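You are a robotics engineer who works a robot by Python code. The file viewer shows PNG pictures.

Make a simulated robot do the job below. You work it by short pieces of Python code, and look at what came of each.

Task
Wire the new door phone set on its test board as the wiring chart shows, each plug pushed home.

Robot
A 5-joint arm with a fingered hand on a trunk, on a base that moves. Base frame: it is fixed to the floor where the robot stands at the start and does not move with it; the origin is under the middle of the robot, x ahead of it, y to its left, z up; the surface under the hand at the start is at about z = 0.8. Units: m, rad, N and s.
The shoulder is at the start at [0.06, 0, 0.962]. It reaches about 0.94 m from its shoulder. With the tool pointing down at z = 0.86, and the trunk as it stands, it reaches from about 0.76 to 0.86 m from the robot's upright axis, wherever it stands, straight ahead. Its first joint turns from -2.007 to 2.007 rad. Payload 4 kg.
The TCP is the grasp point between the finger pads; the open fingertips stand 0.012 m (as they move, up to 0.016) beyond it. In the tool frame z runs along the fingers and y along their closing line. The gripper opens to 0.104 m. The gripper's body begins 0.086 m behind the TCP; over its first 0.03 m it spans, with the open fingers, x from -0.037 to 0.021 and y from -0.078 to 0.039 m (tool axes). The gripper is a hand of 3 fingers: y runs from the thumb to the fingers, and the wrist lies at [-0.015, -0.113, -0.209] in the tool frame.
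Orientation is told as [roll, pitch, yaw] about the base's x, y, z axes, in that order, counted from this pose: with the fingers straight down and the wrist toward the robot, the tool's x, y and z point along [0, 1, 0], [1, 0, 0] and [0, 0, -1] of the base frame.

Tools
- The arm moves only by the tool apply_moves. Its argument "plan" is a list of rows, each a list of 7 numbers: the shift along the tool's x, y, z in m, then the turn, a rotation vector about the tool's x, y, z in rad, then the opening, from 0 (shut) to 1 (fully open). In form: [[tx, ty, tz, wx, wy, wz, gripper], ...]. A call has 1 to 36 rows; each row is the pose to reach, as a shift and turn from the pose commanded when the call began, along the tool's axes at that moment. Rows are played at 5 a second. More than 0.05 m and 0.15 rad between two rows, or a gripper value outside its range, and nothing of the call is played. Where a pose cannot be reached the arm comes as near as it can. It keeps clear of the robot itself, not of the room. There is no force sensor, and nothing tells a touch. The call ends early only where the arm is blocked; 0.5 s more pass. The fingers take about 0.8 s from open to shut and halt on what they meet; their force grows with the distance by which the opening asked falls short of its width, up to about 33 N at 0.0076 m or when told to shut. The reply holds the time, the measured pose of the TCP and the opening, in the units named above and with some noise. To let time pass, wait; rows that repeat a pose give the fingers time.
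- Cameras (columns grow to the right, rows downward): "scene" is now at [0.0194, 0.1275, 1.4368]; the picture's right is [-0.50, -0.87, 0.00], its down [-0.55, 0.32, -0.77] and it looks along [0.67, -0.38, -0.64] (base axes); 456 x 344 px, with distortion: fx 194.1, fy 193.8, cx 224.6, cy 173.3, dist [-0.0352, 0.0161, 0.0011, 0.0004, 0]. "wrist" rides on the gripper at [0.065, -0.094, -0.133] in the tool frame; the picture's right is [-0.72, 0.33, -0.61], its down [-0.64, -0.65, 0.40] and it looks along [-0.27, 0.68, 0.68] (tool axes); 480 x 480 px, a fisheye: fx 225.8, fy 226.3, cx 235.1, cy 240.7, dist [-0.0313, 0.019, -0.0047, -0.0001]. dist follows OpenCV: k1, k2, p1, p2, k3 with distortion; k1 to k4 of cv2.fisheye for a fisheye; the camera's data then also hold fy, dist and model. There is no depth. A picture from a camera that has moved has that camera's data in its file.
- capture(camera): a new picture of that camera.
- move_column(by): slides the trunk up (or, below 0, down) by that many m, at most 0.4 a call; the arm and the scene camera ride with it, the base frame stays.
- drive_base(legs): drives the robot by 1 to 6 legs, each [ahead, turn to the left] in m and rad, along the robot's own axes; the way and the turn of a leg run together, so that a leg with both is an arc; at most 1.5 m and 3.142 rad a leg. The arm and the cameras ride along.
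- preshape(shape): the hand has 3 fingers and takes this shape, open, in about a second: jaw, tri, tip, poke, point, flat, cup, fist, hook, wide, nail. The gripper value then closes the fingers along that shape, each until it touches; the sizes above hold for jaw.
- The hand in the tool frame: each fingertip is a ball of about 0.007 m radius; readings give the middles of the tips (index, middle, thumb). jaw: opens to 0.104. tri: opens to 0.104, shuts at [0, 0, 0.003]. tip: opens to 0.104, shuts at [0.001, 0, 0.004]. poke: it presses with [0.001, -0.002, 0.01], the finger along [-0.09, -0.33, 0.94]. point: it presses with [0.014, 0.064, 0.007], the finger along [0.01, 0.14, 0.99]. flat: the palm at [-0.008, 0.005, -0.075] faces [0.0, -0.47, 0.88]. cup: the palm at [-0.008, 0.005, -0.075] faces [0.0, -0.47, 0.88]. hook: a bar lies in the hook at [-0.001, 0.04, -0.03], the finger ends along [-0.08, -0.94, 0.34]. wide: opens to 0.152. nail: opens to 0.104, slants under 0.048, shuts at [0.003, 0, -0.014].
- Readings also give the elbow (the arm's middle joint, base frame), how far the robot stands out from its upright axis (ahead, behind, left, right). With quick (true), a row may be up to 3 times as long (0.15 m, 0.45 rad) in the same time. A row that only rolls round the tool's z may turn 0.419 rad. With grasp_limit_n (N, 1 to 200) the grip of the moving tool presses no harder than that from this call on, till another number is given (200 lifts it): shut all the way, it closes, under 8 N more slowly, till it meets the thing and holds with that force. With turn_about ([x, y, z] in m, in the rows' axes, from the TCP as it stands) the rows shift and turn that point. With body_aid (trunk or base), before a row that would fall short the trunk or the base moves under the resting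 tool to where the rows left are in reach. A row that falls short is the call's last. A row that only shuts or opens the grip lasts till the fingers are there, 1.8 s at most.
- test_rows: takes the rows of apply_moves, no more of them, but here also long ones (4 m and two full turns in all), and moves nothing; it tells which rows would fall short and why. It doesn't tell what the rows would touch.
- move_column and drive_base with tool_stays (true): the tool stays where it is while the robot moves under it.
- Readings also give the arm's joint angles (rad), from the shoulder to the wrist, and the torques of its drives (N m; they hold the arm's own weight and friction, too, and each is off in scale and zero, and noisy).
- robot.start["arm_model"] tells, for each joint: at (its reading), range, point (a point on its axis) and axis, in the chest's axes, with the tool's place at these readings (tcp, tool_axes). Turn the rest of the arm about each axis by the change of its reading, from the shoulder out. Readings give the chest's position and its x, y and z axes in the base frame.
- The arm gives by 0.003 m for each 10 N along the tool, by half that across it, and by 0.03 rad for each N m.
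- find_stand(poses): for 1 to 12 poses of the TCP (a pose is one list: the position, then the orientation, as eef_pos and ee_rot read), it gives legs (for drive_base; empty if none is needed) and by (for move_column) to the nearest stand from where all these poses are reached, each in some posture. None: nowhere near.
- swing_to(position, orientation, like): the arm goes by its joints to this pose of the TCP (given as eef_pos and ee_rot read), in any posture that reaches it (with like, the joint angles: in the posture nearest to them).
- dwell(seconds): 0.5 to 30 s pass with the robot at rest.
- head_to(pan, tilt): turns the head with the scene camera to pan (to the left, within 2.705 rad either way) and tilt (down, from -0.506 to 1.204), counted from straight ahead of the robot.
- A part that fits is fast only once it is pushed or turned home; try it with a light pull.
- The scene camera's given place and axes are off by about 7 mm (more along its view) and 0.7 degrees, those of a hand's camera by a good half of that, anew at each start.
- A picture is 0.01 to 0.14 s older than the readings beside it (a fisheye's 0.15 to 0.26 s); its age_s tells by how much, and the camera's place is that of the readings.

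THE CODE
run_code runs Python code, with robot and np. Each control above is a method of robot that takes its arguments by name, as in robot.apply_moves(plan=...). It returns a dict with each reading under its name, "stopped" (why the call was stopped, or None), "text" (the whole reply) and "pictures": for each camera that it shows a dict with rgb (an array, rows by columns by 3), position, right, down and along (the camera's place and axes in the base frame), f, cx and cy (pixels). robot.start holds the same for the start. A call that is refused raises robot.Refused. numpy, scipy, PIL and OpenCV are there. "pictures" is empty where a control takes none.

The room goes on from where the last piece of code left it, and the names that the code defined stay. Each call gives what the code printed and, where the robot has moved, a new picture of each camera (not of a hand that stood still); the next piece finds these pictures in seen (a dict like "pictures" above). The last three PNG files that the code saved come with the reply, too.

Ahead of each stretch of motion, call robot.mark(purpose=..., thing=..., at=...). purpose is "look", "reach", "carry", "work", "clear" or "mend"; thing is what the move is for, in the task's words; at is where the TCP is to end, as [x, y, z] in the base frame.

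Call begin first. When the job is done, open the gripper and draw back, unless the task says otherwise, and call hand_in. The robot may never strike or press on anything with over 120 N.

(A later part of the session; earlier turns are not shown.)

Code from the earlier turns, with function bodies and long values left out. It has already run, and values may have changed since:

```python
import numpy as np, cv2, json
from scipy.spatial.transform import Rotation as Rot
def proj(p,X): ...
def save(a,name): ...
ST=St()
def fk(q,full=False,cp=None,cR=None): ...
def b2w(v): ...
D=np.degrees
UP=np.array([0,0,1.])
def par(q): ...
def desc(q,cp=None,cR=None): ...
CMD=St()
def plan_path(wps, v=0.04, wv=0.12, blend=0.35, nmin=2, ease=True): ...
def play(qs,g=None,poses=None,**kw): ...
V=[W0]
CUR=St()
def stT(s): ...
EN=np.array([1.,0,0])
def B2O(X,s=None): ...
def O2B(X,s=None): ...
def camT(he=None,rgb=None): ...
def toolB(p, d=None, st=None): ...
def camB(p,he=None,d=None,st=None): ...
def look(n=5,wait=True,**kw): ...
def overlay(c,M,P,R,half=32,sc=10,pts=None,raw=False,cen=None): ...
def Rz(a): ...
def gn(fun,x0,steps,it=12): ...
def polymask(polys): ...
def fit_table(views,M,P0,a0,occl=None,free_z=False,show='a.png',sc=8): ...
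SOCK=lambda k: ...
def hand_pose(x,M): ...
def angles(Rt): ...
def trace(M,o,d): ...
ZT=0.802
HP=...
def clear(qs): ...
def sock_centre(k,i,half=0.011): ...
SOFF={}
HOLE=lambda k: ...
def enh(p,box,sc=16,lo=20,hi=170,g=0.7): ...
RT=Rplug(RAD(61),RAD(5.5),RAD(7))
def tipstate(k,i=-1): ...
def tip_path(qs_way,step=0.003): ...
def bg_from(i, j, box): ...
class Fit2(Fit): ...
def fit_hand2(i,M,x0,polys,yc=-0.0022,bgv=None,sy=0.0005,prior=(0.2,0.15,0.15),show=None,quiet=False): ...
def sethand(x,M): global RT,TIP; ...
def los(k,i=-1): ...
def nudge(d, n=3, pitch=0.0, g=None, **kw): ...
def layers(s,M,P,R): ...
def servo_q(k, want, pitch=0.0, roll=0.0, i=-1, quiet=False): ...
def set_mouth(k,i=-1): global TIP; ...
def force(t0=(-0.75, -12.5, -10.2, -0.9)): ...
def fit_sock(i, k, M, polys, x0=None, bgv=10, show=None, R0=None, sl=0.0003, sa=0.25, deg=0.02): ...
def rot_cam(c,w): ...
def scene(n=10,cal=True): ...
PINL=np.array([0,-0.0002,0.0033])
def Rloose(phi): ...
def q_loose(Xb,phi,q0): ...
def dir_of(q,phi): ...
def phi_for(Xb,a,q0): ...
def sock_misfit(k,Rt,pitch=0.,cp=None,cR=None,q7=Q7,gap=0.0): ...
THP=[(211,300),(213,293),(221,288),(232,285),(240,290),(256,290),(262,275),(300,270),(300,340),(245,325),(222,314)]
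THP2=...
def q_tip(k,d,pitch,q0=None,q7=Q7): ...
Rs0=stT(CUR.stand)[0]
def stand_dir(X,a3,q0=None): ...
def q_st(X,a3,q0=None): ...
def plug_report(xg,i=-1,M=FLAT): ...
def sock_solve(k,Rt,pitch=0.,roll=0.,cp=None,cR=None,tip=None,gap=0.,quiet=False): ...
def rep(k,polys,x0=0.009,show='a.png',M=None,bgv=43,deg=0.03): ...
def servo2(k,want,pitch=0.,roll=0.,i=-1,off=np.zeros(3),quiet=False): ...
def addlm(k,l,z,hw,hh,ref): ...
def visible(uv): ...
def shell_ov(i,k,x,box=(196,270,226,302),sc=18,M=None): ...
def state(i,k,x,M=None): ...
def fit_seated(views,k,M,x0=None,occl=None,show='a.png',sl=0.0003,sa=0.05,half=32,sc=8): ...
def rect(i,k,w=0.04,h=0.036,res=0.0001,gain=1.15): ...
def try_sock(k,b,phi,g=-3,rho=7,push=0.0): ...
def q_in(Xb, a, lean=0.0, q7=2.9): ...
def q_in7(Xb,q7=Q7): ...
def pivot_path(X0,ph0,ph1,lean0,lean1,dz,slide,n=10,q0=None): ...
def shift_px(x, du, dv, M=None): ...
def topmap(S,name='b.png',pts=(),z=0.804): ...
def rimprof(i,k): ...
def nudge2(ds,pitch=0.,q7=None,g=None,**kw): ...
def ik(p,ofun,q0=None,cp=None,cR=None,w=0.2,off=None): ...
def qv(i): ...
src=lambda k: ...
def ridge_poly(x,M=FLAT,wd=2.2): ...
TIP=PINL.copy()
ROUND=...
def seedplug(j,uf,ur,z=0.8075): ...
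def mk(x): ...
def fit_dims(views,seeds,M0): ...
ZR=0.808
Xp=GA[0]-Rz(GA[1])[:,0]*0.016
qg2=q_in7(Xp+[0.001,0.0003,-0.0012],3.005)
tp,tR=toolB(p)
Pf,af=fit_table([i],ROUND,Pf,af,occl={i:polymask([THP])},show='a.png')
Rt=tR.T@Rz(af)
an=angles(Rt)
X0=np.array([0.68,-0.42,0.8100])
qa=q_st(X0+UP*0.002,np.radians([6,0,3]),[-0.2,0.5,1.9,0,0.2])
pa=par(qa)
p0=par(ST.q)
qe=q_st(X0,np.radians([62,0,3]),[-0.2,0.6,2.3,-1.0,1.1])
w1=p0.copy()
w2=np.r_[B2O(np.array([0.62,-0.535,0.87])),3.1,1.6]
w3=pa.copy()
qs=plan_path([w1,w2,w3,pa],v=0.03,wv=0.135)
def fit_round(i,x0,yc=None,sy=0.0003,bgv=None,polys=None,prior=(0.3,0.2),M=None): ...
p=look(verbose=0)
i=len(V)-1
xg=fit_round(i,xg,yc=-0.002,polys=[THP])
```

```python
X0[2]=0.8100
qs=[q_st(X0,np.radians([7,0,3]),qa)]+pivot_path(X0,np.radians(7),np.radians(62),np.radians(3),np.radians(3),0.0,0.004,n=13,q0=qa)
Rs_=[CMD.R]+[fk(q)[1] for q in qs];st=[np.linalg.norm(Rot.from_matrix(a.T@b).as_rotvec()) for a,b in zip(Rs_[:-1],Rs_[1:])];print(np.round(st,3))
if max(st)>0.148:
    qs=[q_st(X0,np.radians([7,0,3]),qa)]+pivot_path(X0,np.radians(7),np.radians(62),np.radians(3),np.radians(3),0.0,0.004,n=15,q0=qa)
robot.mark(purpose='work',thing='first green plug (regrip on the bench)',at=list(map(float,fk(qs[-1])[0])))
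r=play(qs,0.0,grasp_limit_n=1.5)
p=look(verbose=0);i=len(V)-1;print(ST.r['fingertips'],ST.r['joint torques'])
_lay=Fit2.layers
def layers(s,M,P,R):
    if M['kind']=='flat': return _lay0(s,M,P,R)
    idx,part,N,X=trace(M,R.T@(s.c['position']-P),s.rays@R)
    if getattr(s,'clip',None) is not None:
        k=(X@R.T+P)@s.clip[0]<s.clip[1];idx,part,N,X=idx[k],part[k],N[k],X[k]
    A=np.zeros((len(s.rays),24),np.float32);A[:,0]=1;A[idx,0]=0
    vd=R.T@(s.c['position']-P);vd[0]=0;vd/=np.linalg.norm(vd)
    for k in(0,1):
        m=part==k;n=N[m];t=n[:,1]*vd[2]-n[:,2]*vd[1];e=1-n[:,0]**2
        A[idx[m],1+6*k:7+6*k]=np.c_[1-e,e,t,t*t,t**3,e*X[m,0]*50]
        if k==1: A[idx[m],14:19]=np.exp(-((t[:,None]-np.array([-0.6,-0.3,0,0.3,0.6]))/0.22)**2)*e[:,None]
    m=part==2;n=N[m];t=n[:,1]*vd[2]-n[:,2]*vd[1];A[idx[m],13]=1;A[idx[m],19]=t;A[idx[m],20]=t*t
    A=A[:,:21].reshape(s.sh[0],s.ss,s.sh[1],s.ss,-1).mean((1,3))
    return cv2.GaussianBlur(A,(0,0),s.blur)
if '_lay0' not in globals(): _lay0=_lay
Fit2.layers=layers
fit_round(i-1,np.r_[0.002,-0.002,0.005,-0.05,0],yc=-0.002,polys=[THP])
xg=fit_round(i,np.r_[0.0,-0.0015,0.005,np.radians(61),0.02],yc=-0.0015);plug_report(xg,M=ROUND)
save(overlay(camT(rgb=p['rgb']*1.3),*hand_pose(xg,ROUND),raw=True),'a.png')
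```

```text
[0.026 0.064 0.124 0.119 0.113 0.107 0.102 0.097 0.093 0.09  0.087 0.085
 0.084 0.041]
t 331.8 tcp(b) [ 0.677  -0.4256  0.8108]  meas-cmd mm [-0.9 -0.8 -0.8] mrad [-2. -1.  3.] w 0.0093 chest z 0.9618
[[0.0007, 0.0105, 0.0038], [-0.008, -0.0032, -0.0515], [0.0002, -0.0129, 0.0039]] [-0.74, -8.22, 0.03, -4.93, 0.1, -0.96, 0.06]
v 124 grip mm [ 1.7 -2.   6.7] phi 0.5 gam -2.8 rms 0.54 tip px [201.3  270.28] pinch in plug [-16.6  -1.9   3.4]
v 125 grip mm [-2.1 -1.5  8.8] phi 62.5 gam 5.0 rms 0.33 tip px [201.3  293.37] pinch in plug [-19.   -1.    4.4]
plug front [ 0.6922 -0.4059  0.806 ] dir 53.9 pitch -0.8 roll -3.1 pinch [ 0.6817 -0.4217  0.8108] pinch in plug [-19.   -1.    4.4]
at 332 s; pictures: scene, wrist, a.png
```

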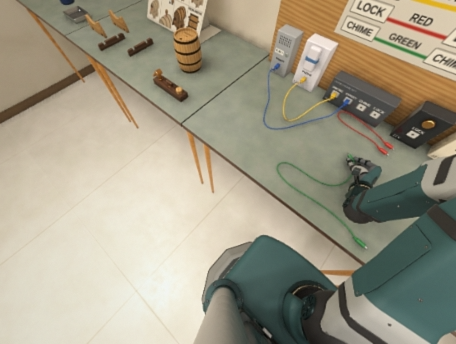

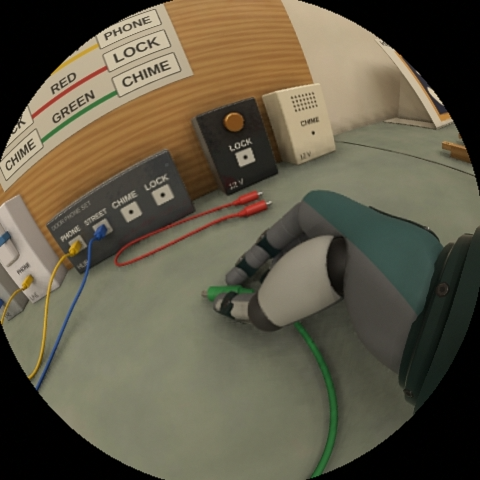

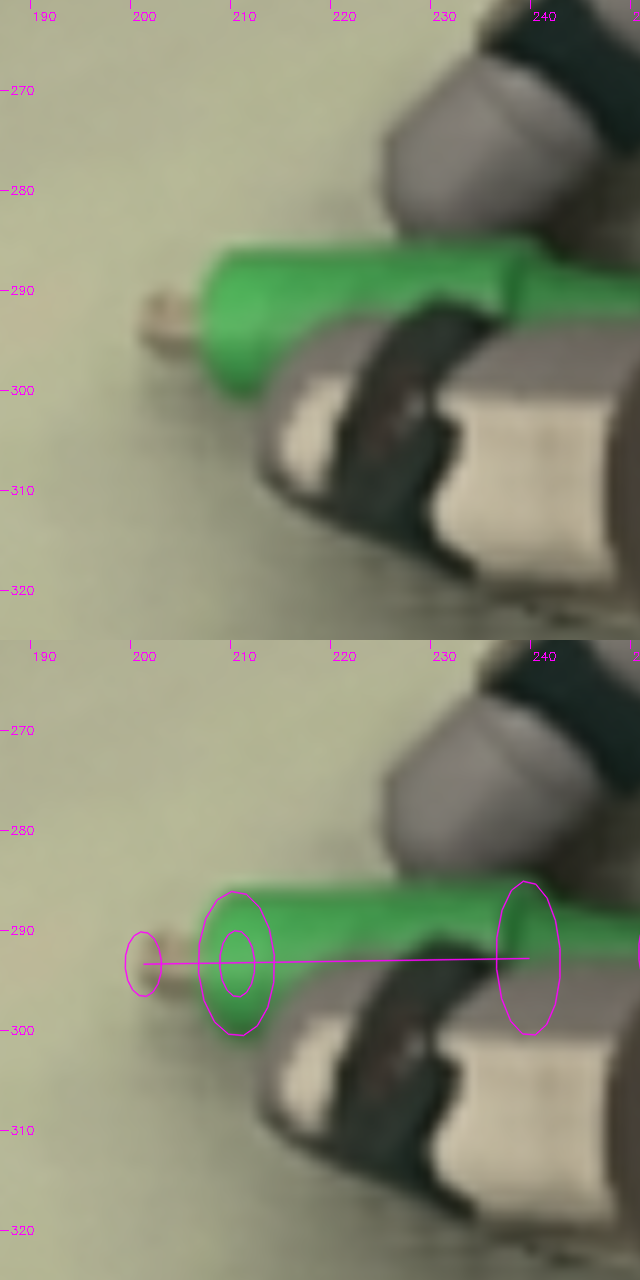

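```python
Xe=O2B(CMD.p+CMD.R@PINL);u=Rz(np.radians(52))[:,0];v=Rz(np.radians(52))[:,1]
X2=Xe+u*0.002+v*0.0008+UP*(-0.002);print(Xe,X2)
A3=np.radians([62,0,3]);q2=q_st(X2,A3,qs[-1])
r=play([q_st(0.5*(Xe+X2),A3,qs[-1]),q2,q2,q2],[0.14,0.14,0.13,0.0],grasp_limit_n=9)
p=look(verbose=0);i=len(V)-1;print(ST.r['fingertips'],ST.r['joint torques'])
Pf,af=fit_table([i],ROUND,np.array([0.692,-0.406,ZR]),np.radians(53),occl={i:polymask([THP2])},show=None)
tp,tR=toolB(p);print('pinch',(tp+tR@PINL).round(4),'pinch in plug',((tp+tR@PINL-Pf)@Rz(af)*1e3).round(1))
xg=fit_round(i,xg,yc=-0.001);plug_report(xg,M=ROUND)
save(overlay(camT(rgb=p['rgb']*1.3),*hand_pose(xg,ROUND),raw=True),'a.png')
```

```text
[ 0.68307195 -0.42253526  0.81      ] [ 0.68367286 -0.42046671  0.808     ]
t 333.6 tcp(b) [ 0.6784 -0.4216  0.811 ]  meas-cmd mm [-0.1  1.1  1.4] mrad [-1.  1. -2.] w 0.0103 chest z 0.9618
[[0.0008, 0.0109, 0.0036], [-0.0093, -0.0032, -0.052], [0.0006, -0.0126, 0.0028]] [-0.57, -7.7, 0.19, -4.25, 0.07, -0.77, 0.02]
plug front [ 0.6919 -0.4059  0.808 ] dir 56.1 rms 0.56
pinch [ 0.6837 -0.42    0.8087] pinch in plug [-16.3  -1.1   0.7]
v 126 grip mm [ 0.1 -1.   5.5] phi 66.4 gam 3.0 rms 0.59 tip px [202.83 290.85] pinch in plug [-17.1  -0.7   0.8]
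plug front [ 0.6937 -0.4063  0.8065] dir 51.8 pitch -4.6 roll -2.9 pinch [ 0.6837 -0.42    0.8087] pinch in plug [-17.1  -0.7   0.8]
at 334 s; pictures: scene, wrist, a.png
```

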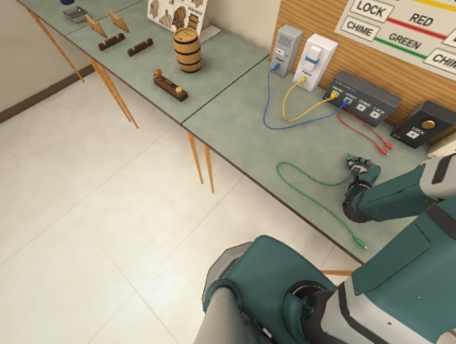

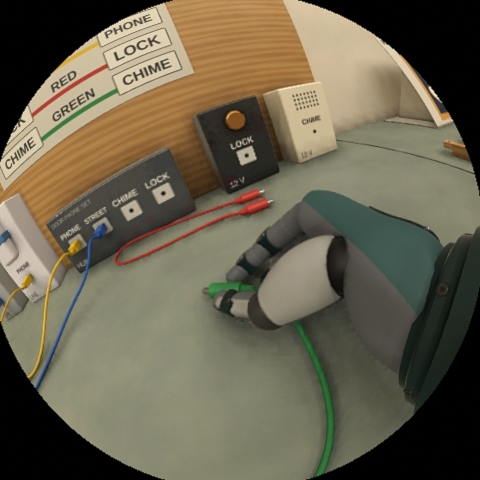

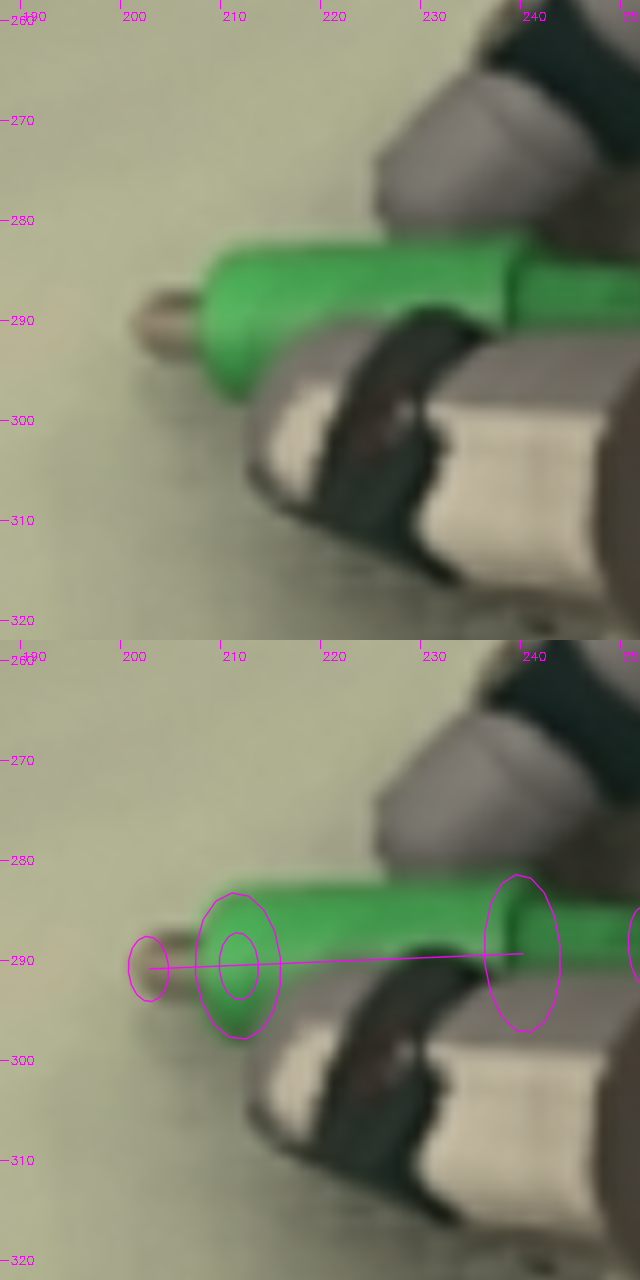

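```python
Rt=tR.T@Rz(af);a_=angles(Rt);print('from bench',D(a_).round(1))
xg[3:5]=0.5*(xg[3:5]+a_[:2]);sethand(xg,ROUND)
def round_solve(k,want,q0=None,i=None,aim=(0,0)):
    dR=np.eye(3);dP=0
    if i is not None:
        p=V[i];tp,tR=toolB(p);dR=Rs0.T@tR@p['cR'].T;dP=B2O(tp+tR@TIP)-(p['cp']+p['cR']@TIP)
    q,e=ik(B2O(HOLE(k)+want)-dP,lambda R,q:(Rs0@dR@R@RT[:,0])[1:]-aim,[-0.2,0.65,1.7,0.0,2.6] if q0 is None else q0,off=TIP)
    P,R=fk(q);print('q',q.round(3),'e %.4f'%e,'over bench %.0f'%((O2B(P+HP@R.T)[:,2].min()-ZT)*1e3));return q
Rs0=stT(CUR.stand)[0]
qe=round_solve('hC',-EN*0.014);pe=par(qe);p0=par(ST.q)
w1=p0.copy();w1[:3]+=b2w(np.array([0.005,0.003,0.04]));w1[4]+=0.12;w1[3]+=0.06
w2=pe.copy();w2[:3]+=b2w(np.array([-0.03,-0.005,0.012]));w2[4]-=0.12
qs=plan_path([w1,w2,pe],v=0.025,wv=0.13);print(len(qs));clear(qs)
robot.mark(purpose='carry',thing='first green plug to hub CHIME',at=list(map(float,fk(qe)[0])))
r=play(qs,0.0)
p=look(verbose=1);i=len(V)-1;print(ST.r['fingertips'])
T0=np.array(ST.r['joint torques'])[[0,1,3,5]];print('T0',T0)
xg=fit_round(i,xg,yc=-0.0008,sy=0.0001,bgv=10)
def rstate(i,k,x):
    sethand(x,ROUND);tp,tR=toolB(V[i]);d=tp+tR@TIP-HOLE(k);u=tR@RT[:,0];L=los(k,i);o=d-L*d[0]
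    print('tip-hole',(d*1e3).round(2),'yaw %.1f pitch up %.1f'%(D(u[1]),D(u[2])),'off los',(o[1:]*1e3).round(2),'los',L.round(2),'hole px',proj(camB(V[i]),HOLE(k))[0].round(2),'tip px',proj(camT(),TIP)[0].round(2),'pinch-hole',((tp+tR@PINL-HOLE(k))*1e3).round(1));return d,L
d,L=rstate(i,'hC',xg)
save(overlay(camT(rgb=p['rgb']*1.3),*hand_pose(xg,ROUND),raw=True),'a.png')
save(shell_ov(i,'hC',xg,box=(180,274,226,308),M=ROUND),'b.png')
```

```text
from bench [61.6  7.1  3.1]
q [-0.308  0.613  1.738  0.029  2.905] e 0.0000 over bench 14
16
over bench mm [14. 34. 35. 34. 33. 31. 29. 27. 25. 24. 24. 24. 24. 23. 17. 14.] to face mm [190. 185. 176. 166. 156. 146. 136. 125. 115. 104.  94.  83.  71.  58.
  42.  34.]
t 337.9 tcp(b) [ 0.8426 -0.3398  0.8515]  meas-cmd mm [-0.3  1.4  0.8] mrad [ 1. -3.  5.] w 0.0089 chest z 0.9618
he [-2.8 -1.1  2.6  0.1  4.8  3.1  1.6  1.3  2.4 -0.3] +- [0.2 0.2 0.4 0.6 0.5 0.6] planes [0.8886 0.947 ] [0.6 0.6] sock z 0.8502 stand 1 [ 0.7  0.2 11.9]
 v 127 8 rms 0.07 d [-0.5  0.3 -0.1 -2.3  2.2  1.1]
[[0.0008, 0.0109, 0.0036], [-0.0101, -0.003, -0.0551], [0.0006, -0.0126, 0.0028]]
T0 [ -0.74 -11.4  -10.06  -0.82]
v 127 grip mm [-0.1 -0.8  7.1] phi 67.5 gam 2.7 rms 0.78 tip px [202.52 291.51] pinch in plug [-18.5  -0.4   1.6]
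tip-hole [-13.58   3.05  -1.8 ] yaw 3.0 pitch up -3.0 off los [ 13.36 -15.37] los [ 1.    0.76 -1.  ] hole px [187.49 290.31] tip px [202.52 291.51] pinch-hole [-41.2  -0.   -0.4]
at 338 s; pictures: scene, wrist, a.png, b.png
```

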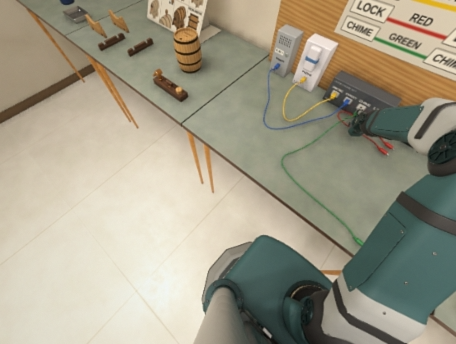

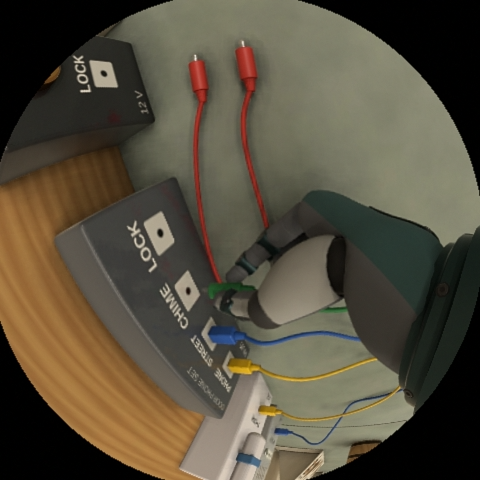

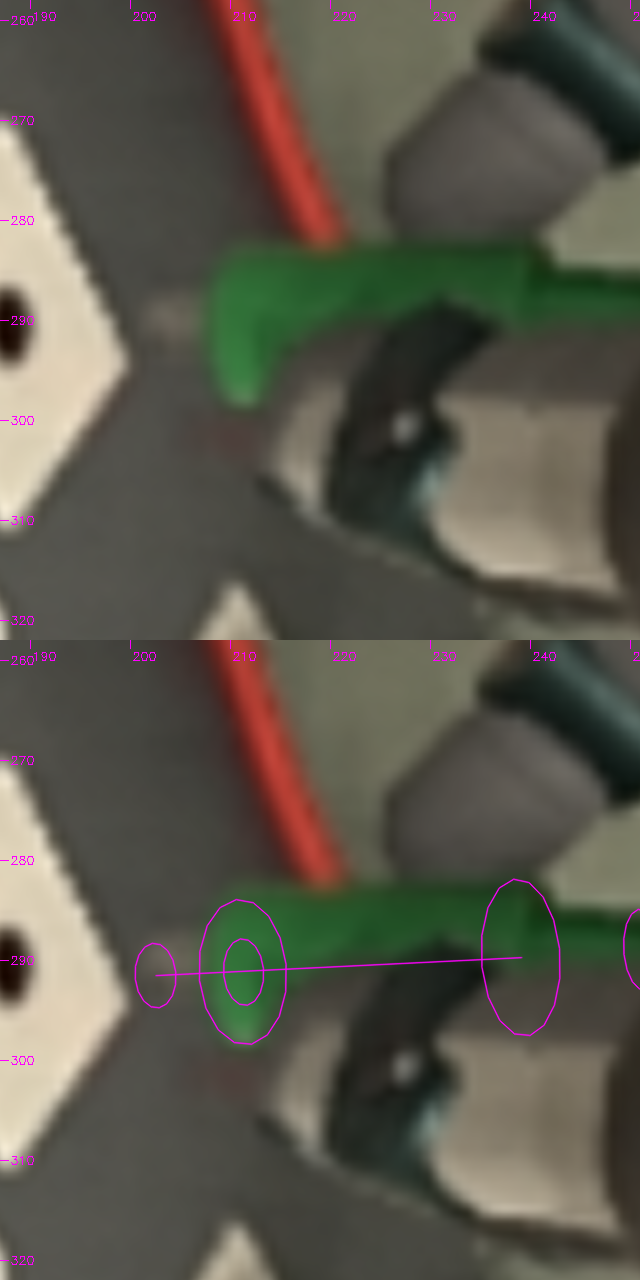

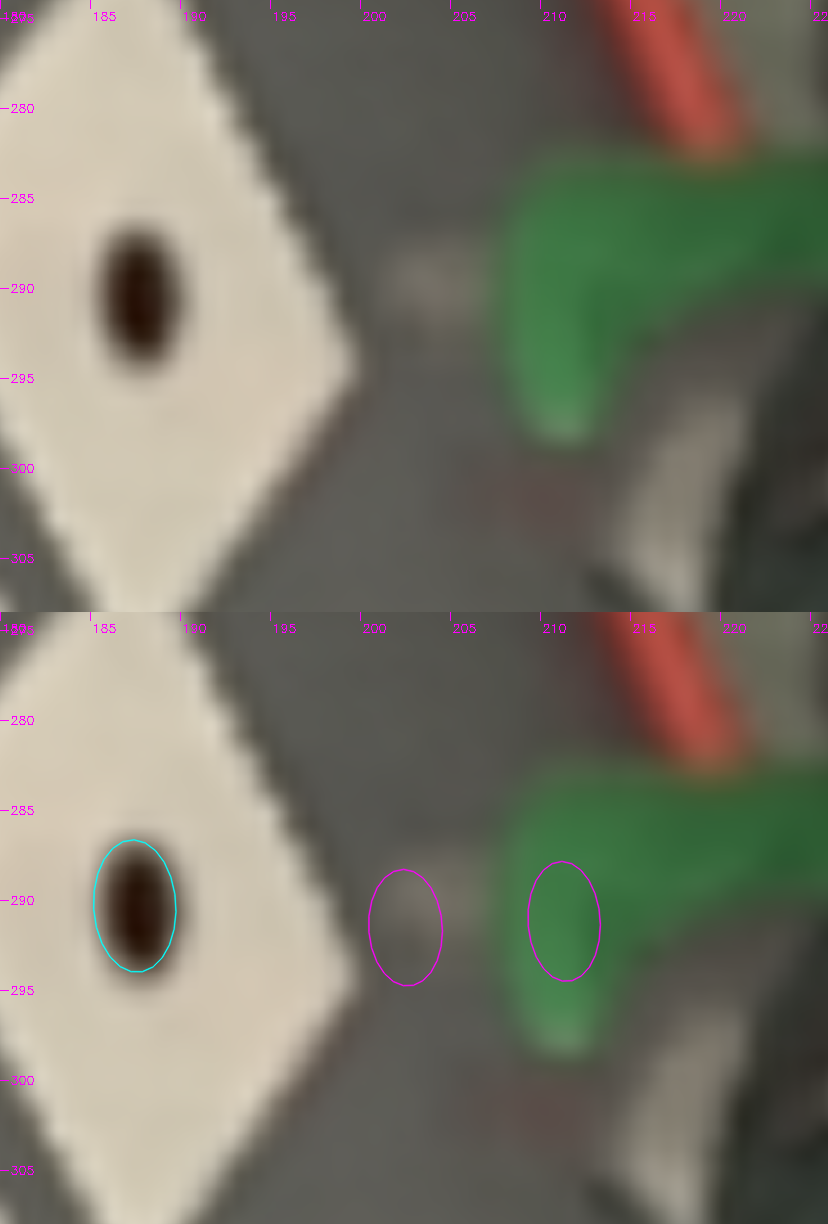

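```python
THR=[(210.5,303),(212,297),(214,292.5),(218,289),(224,287.7),(230,286.5),(237,289.5),(262,289.5),(262,345),(205,345),(205,312)]
for j,x in((126,212),(127,212),(125,211)):
    g=np.asarray(V[j]['rgb'],np.float32);c=(g[...,1]-0.5*(g[...,0]+g[...,2]))[276:306,x-1:x+1].mean(1);print(j,c.round(0))
for W_ in (0.012,0.0125,0.013,0.0135):
    M=dict(ROUND);M['W']=M['H']=W_;print(W_)
    for j,bg in((126,None),(127,10)): x_=fit_round(j,xg,yc=-0.0008,sy=0.0001,bgv=bg,polys=[THR],M=M)
```

```text
126 [13. 13. 13. 13. 14. 16. 23. 36. 52. 63. 68. 70. 69. 67. 64. 61. 60. 59.
 57. 52. 44. 34. 22. 13.  8.  7.  7.  8.  8.  8.]
127 [-4. -3. -2. -1. -0.  3.  9. 19. 30. 38. 43. 45. 46. 46. 46. 46. 46. 47.
 47. 47. 44. 37. 24. 11.  2. -2. -3. -2. -0.  1.]
125 [14. 13. 13. 13. 13. 13. 13. 13. 15. 22. 35. 51. 62. 69. 71. 70. 68. 66.
 64. 63. 61. 59. 54. 47. 36. 24. 14.  9.  8.  8.]
0.012
v 126 grip mm [-0.4 -0.8  5.3] phi 62.6 gam 5.4 rms 0.31 tip px [202.17 290.69] pinch in plug [-16.6  -0.4   1.2]
v 127 grip mm [-0.1 -0.8  6.5] phi 64.5 gam 3.4 rms 0.82 tip px [201.97 290.64] pinch in plug [-17.8  -0.4   1.4]
0.0125
v 126 grip mm [-0.5 -0.8  5.1] phi 62.5 gam 5.5 rms 0.31 tip px [202.32 290.74] pinch in plug [-16.4  -0.5   1.3]
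v 127 grip mm [ 0.1 -0.8  6.9] phi 68.3 gam -0.1 rms 0.89 tip px [203.15 290.43] pinch in plug [-18.4  -0.6   1.2]
0.013
v 126 grip mm [-0.6 -0.8  5.1] phi 62.8 gam 5.2 rms 0.33 tip px [202.57 290.82] pinch in plug [-16.4  -0.5   1.4]
v 127 grip mm [-0.2 -0.8  6.7] phi 66.5 gam 1.3 rms 0.90 tip px [202.86 290.6 ] pinch in plug [-18.   -0.5   1.6]
0.0135
v 126 grip mm [-0.8 -0.8  5.2] phi 62.9 gam 5.5 rms 0.34 tip px [202.68 291.14] pinch in plug [-16.4  -0.5   1.6]
v 127 grip mm [-0.4 -0.8  6.8] phi 66.8 gam 1.4 rms 0.90 tip px [203.02 290.89] pinch in plug [-18.   -0.5   1.7]
at 338 s; pictures: none, as the robot has not moved
```

```python
xg=fit_round(126,xg,yc=-0.0006,sy=0.0001,polys=[THR])
c_=sock_centre('hC',127,half=0.007);print(((c_[0]-HOLE('hC'))*1e3).round(2),c_[1:]);SOFF['hC']=c_[0]-SOCK('hC')
d,L=rstate(127,'hC',xg)
want=np.array([-0.003,-0.0012,0.0015])
q=round_solve('hC',want,q0=ST.q,i=127)
robot.mark(purpose='work',thing='first green plug into hub CHIME',at=list(map(float,fk(q)[0]+b2w(EN*0.012))))
r=play(tip_path([q],0.004),0.0)
p=look(verbose=0);i=len(V)-1
d,L=rstate(i,'hC',xg);print(force(T0))
x_=fit_round(i,xg,yc=-0.0006,sy=0.0001,bgv=127,polys=[THR]);rstate(i,'hC',x_);sethand(xg,ROUND)
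save(shell_ov(i,'hC',xg,box=(186,276,226,306),M=ROUND),'b.png')
```

```text
v 126 grip mm [-0.5 -0.6  5.6] phi 62.5 gam 5.5 rms 0.31 tip px [202.17 290.68] pinch in plug [-16.8  -0.2   1.5]
[ 0.    0.43 -0.21] (np.float64(5.534231805531043), np.float64(5.476379830863324))
tip-hole [-15.04   0.49   0.02] yaw -1.2 pitch up 0.7 off los [ 11.97 -15.04] los [ 1.    0.76 -1.  ] hole px [187.81 290.55] tip px [202.17 290.68] pinch-hole [-41.2  -0.5  -0.2]
q [-0.297  0.635  1.677  0.09   2.862] e 0.0000 over bench 17
t 339.7 tcp(b) [ 0.8541 -0.3445  0.8527]  meas-cmd mm [-0.8 -0.8  0.1] mrad [ 0. -1.  0.] w 0.0089 chest z 0.9618
tip-hole [-3.19 -2.34  0.75] yaw -0.2 pitch up -0.1 off los [ 0.45 -3.06] los [ 1.    0.87 -1.19] hole px [200.39 292.45] tip px [202.17 290.7 ] pinch-hole [-29.3  -3.7   1. ]
[-0.8 -0.1  0.7]
v 128 grip mm [-0.4 -0.6  6.1] phi 62.5 gam 4.4 rms 0.43 tip px [201.95 290.35] pinch in plug [-17.3  -0.2   1.7]
tip-hole [-2.69 -2.32  0.22] yaw -0.5 pitch up -1.1 off los [ 0.03 -2.99] los [ 1.    0.87 -1.19] hole px [200.39 292.45] tip px [201.95 290.35] pinch-hole [-29.3  -3.7   1. ]
at 340 s; pictures: scene, wrist, b.png
```

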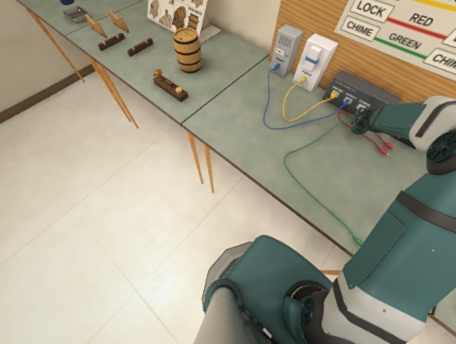

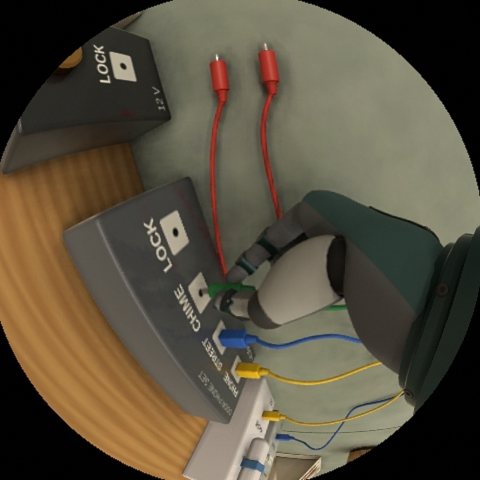

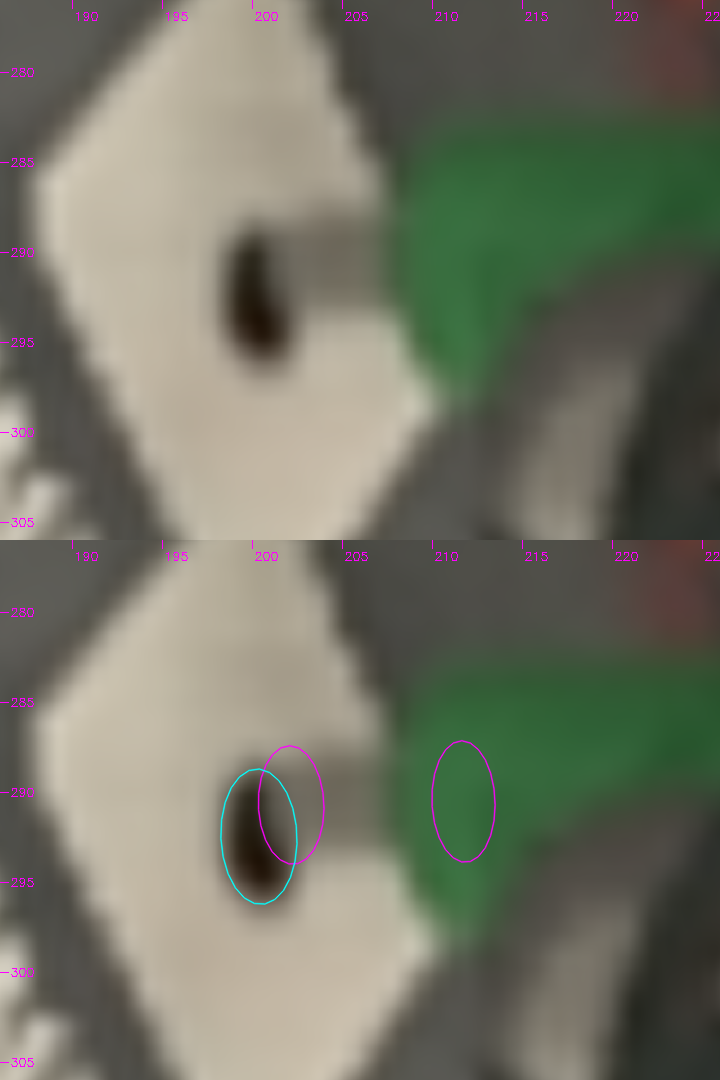

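```python
r=nudge2(np.array([[0.8,1.7,-0.2],[2.0,2.7,-0.4]])*1e-3,g=0.0)
p=look(verbose=0,free=False);i=len(V)-1
d,L=rstate(i,'hC',xg);print(force(T0))
x_=fit_round(i,xg,yc=-0.0006,sy=0.0001,bgv=127,polys=[THR]);rstate(i,'hC',x_);sethand(xg,ROUND)
save(shell_ov(i,'hC',xg,box=(186,276,226,306),M=ROUND),'b.png')
```

```text
t 341.1 tcp(b) [ 0.8562 -0.3408  0.8523]  meas-cmd mm [-0.8  0.2  0.1] mrad [ 3. -0. -3.] w 0.0089 chest z 0.9618
tip-hole [-1.09  0.08  1.25] yaw -0.2 pitch up -0.1 off los [ 1.03 -0.09] los [ 1.    0.87 -1.22] hole px [201.68 289.76] tip px [202.17 290.7 ] pinch-hole [-27.2  -1.4   1.5]
[-0.8 -0.1  0.4]
v 129 grip mm [-0.4 -0.6  6.1] phi 63.5 gam 3.8 rms 0.40 tip px [202.3  290.47] pinch in plug [-17.3  -0.2   1.6]
tip-hole [-0.61  0.48  0.38] yaw 0.4 pitch up -2.0 off los [ 1.01 -0.36] los [ 1.    0.87 -1.22] hole px [201.68 289.76] tip px [202.3  290.47] pinch-hole [-27.2  -1.4   1.5]
at 342 s; pictures: scene, wrist, b.png
```

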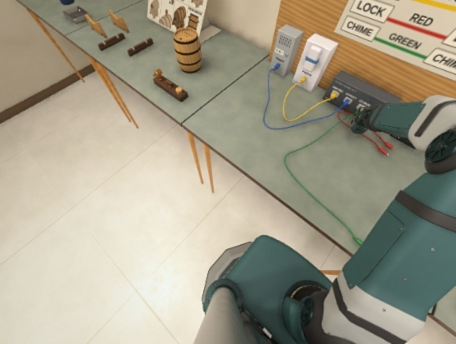

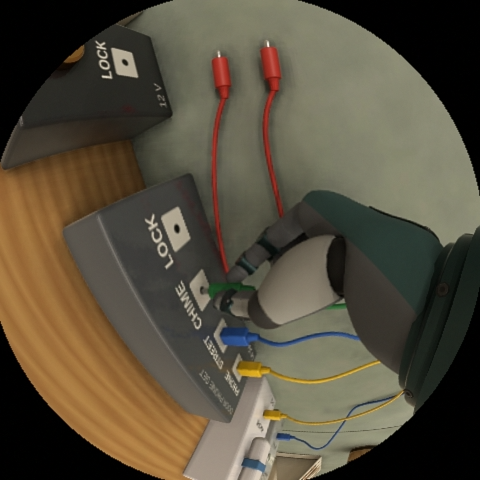

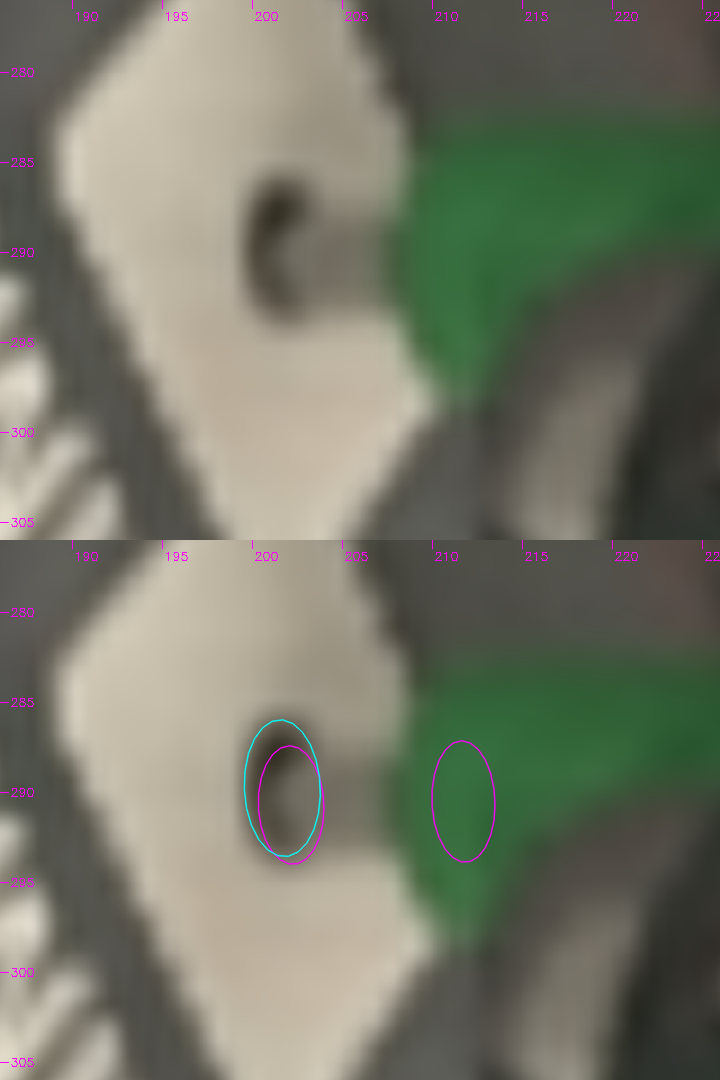

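```python
r=nudge2(np.array([[0.6,-0.6,-0.5],[1.8,-0.9,-0.7],[3.2,-1.0,-0.7],[4.6,-1.0,-0.6],[6.0,-1.0,-0.5]])*1e-3,g=0.0)
p=look(verbose=0,free=False);i=len(V)-1
d,L=rstate(i,'hC',xg);print(force(T0),ST.r['fingertips'])
xk=fit_sock(i,'hC',ROUND,[THR],x0=[0.003,0,0,0,0,0],bgv=127,show='a.png',sl=0.0002)
```

```text
t 343.0 tcp(b) [ 0.8614 -0.3405  0.8501]  meas-cmd mm [-1.5  1.5 -1.6] mrad [1. 1. 2.] w 0.0106 chest z 0.9611
tip-hole [ 4.08 -0.26 -0.13] yaw -0.2 pitch up -0.1 off los [-4.    5.08] los [ 1.    0.92 -1.28] hole px [206.34 290.94] tip px [202.17 290.7 ] pinch-hole [-22.   -1.7   0.1]
[3.9 0.  0.5] [[0.0011, 0.0111, 0.0033], [-0.0082, -0.0027, -0.0586], [0.0007, -0.0107, 0.0033]]
v 130 depth 2.4 off l,z [-0. -0.] roll,pitch(+down),yaw [ 0.   0.2 -0.3] rms 0.43 pinch in plug [-14.2   1.3   1.5] pinch-hole [-21.1  -1.3   1.4]
at 343 s; pictures: scene, wrist, a.png
```

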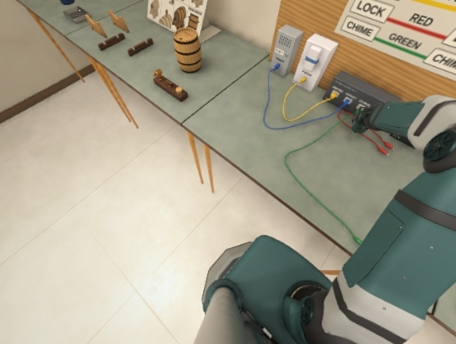

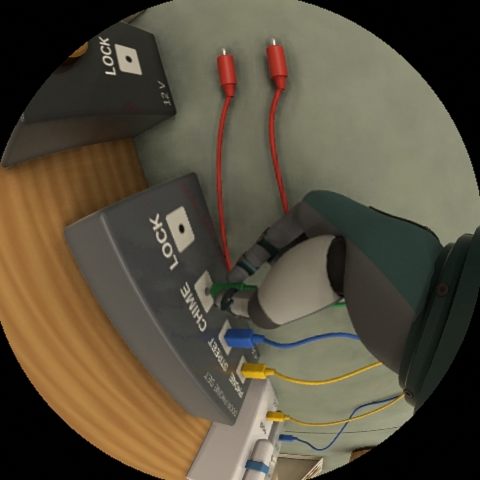

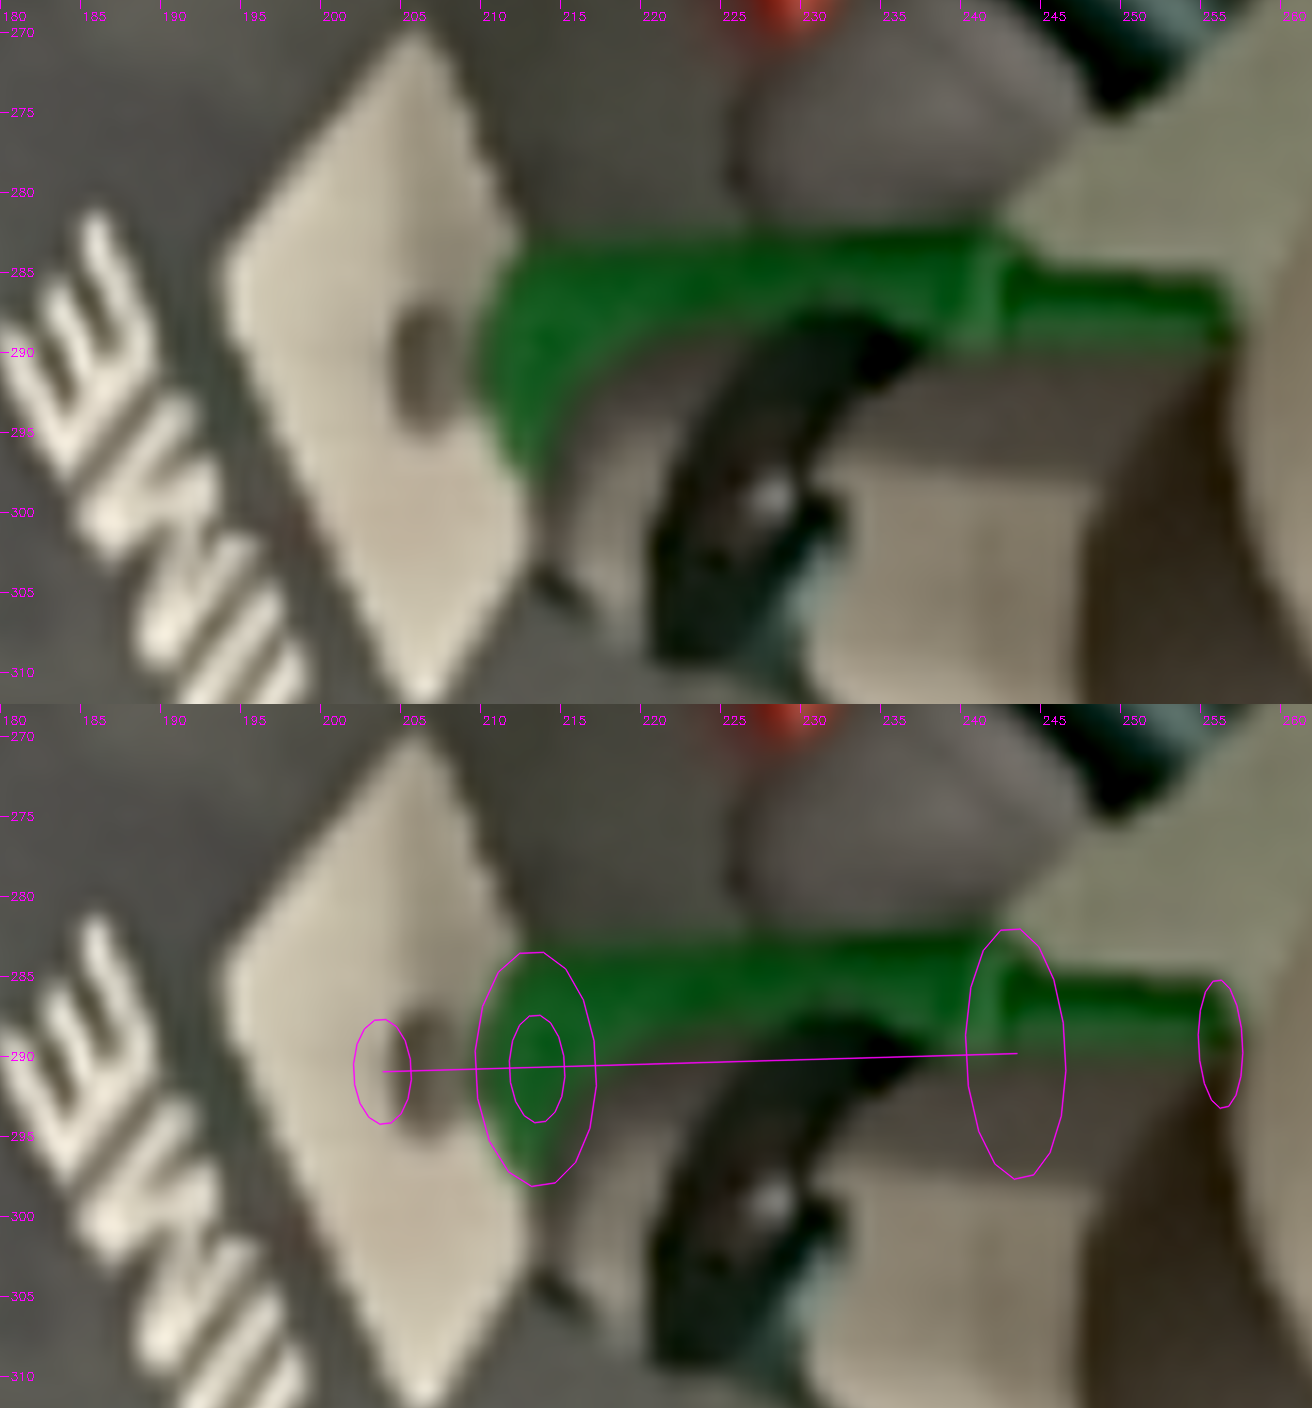

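```python
TIP=PINL.copy()
dl=np.array([11.0,-0.3,0.3])*1e-3
r=nudge2([dl*s for s in (0.04,0.2,0.4,0.6,0.8,1)],g=0.0,grasp_limit_n=22)
p=look(verbose=0,free=False);i=len(V)-1
print(force(T0),ST.r['fingertips'])
xk=fit_sock(i,'hC',ROUND,[THR],x0=[0.007,0,0,0,0,0],bgv=127,show='a.png',sl=0.00005,deg=0.01)
```

```text
t 344.9 tcp(b) [ 0.8664 -0.3437  0.8526]  meas-cmd mm [-7.6 -1.3  0.6] mrad [-4.  1.  3.] w 0.0082 chest z 0.9619
[10.9  4.6 -0.6] [[0.0019, 0.0063, 0.0037], [-0.0082, -0.0027, -0.0586], [0.0017, -0.004, 0.0012]]
v 131 depth 10.2 off l,z [-0. -0.] roll,pitch(+down),yaw [-0.2 -3.9  5.4] rms 0.61 pinch in plug [-14.8   4.    3.3] pinch-hole [-13.7  -4.6   3. ]
at 345 s; pictures: scene, wrist, a.png
```

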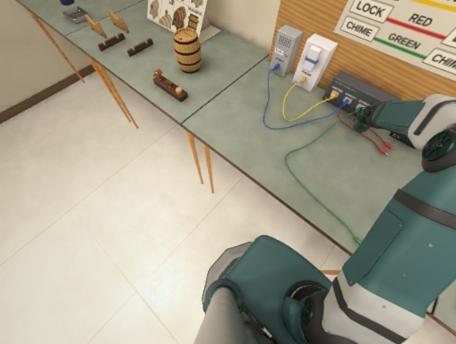

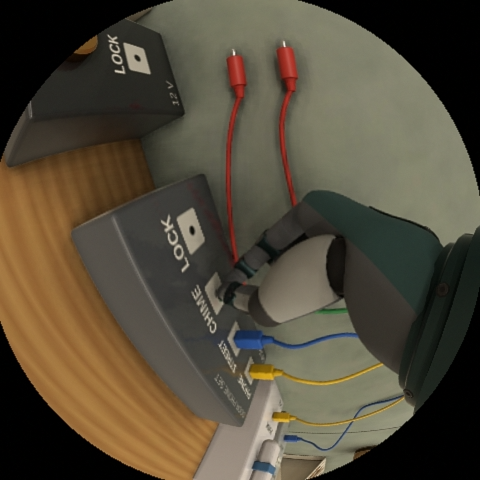

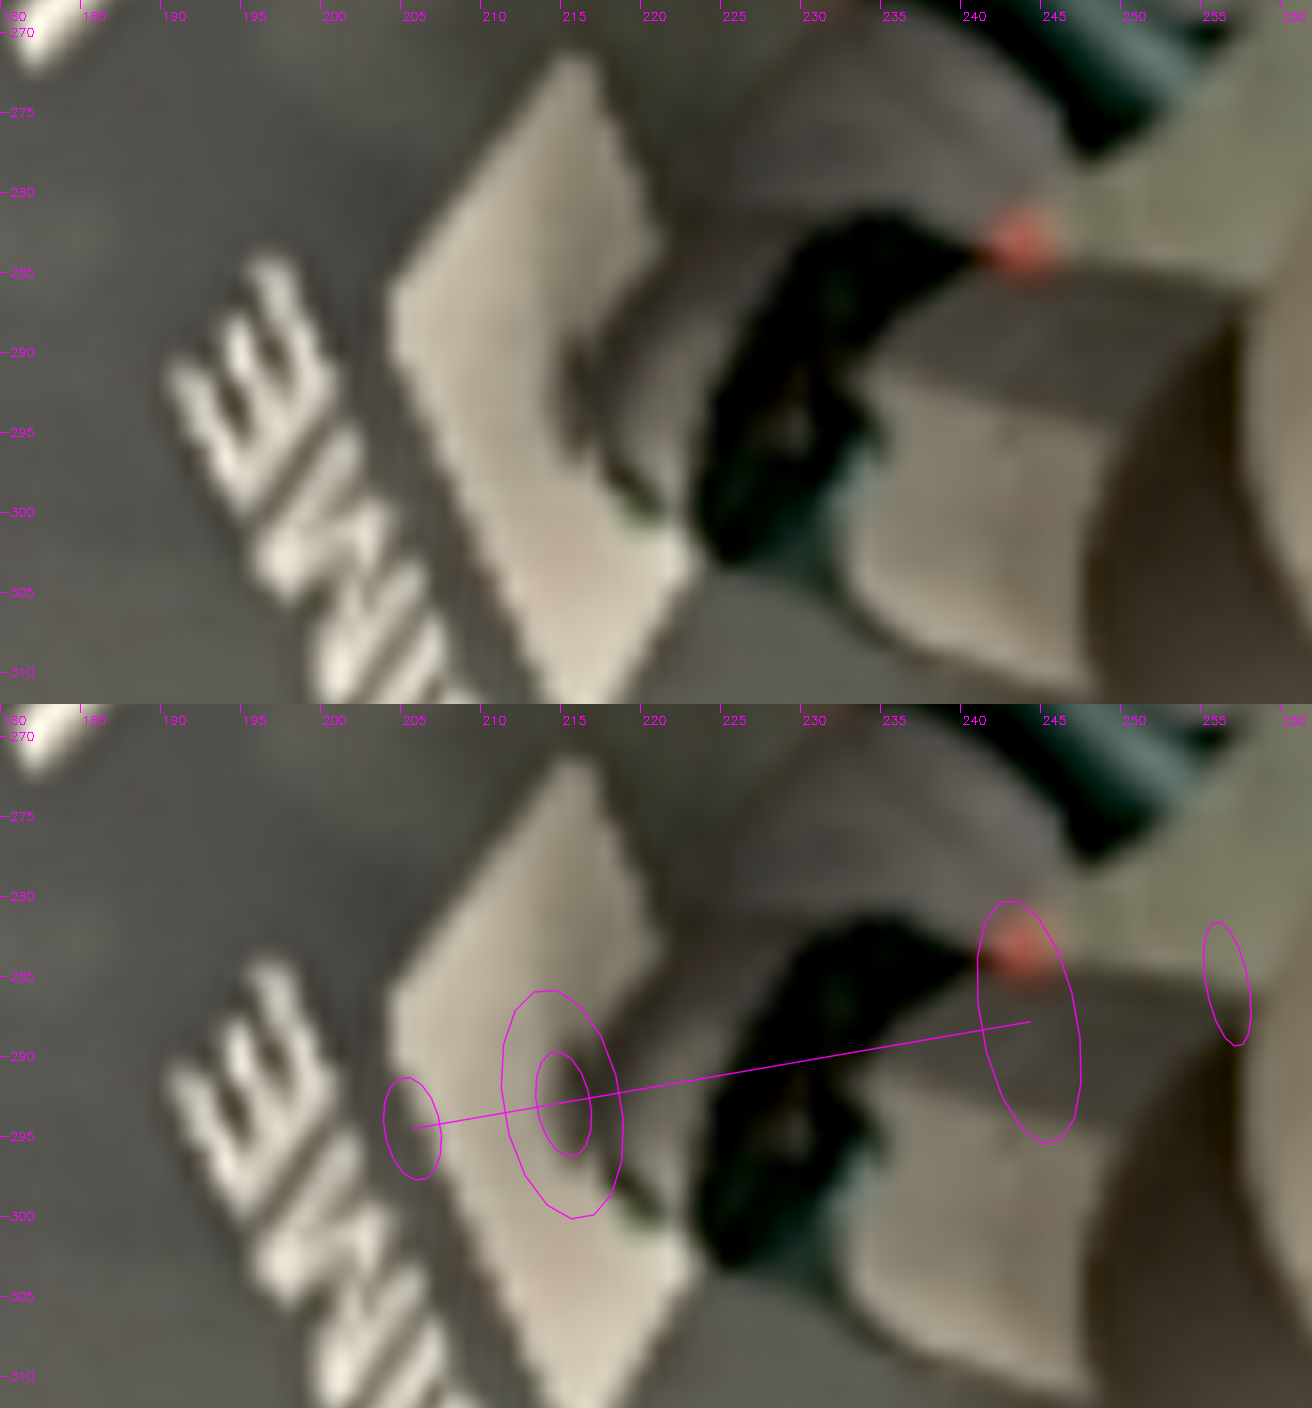

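```python
robot.mark(purpose='mend',thing='first green plug: grip it anew in the port',at=list(map(float,ST.p)))
r=nudge2(np.array([[-3.5,-0.3,0],[-6.3,-0.5,0],[-6.8,-0.5,0],[-6.8,-0.5,0]])*1e-3,g=[0,0,0.12,0.24],grasp_limit_n=10)
p=look(verbose=0,free=False);i=len(V)-1
print(force(T0),ST.r['fingertips'])
save(enh(p,(190,255,280,330),sc=12,hi=200),'a.png')
```

```text
t 347.2 tcp(b) [ 0.8665 -0.3423  0.8517]  meas-cmd mm [-0.7  0.5 -0.3] mrad [-1.  1.  2.] w 0.0213 chest z 0.9617
[-1.2 -0.2  0.8] [[0.0001, 0.0203, 0.0048], [-0.0089, -0.0039, -0.0467], [0.0003, -0.02, 0.0025]]
at 348 s; pictures: scene, wrist, a.png
```

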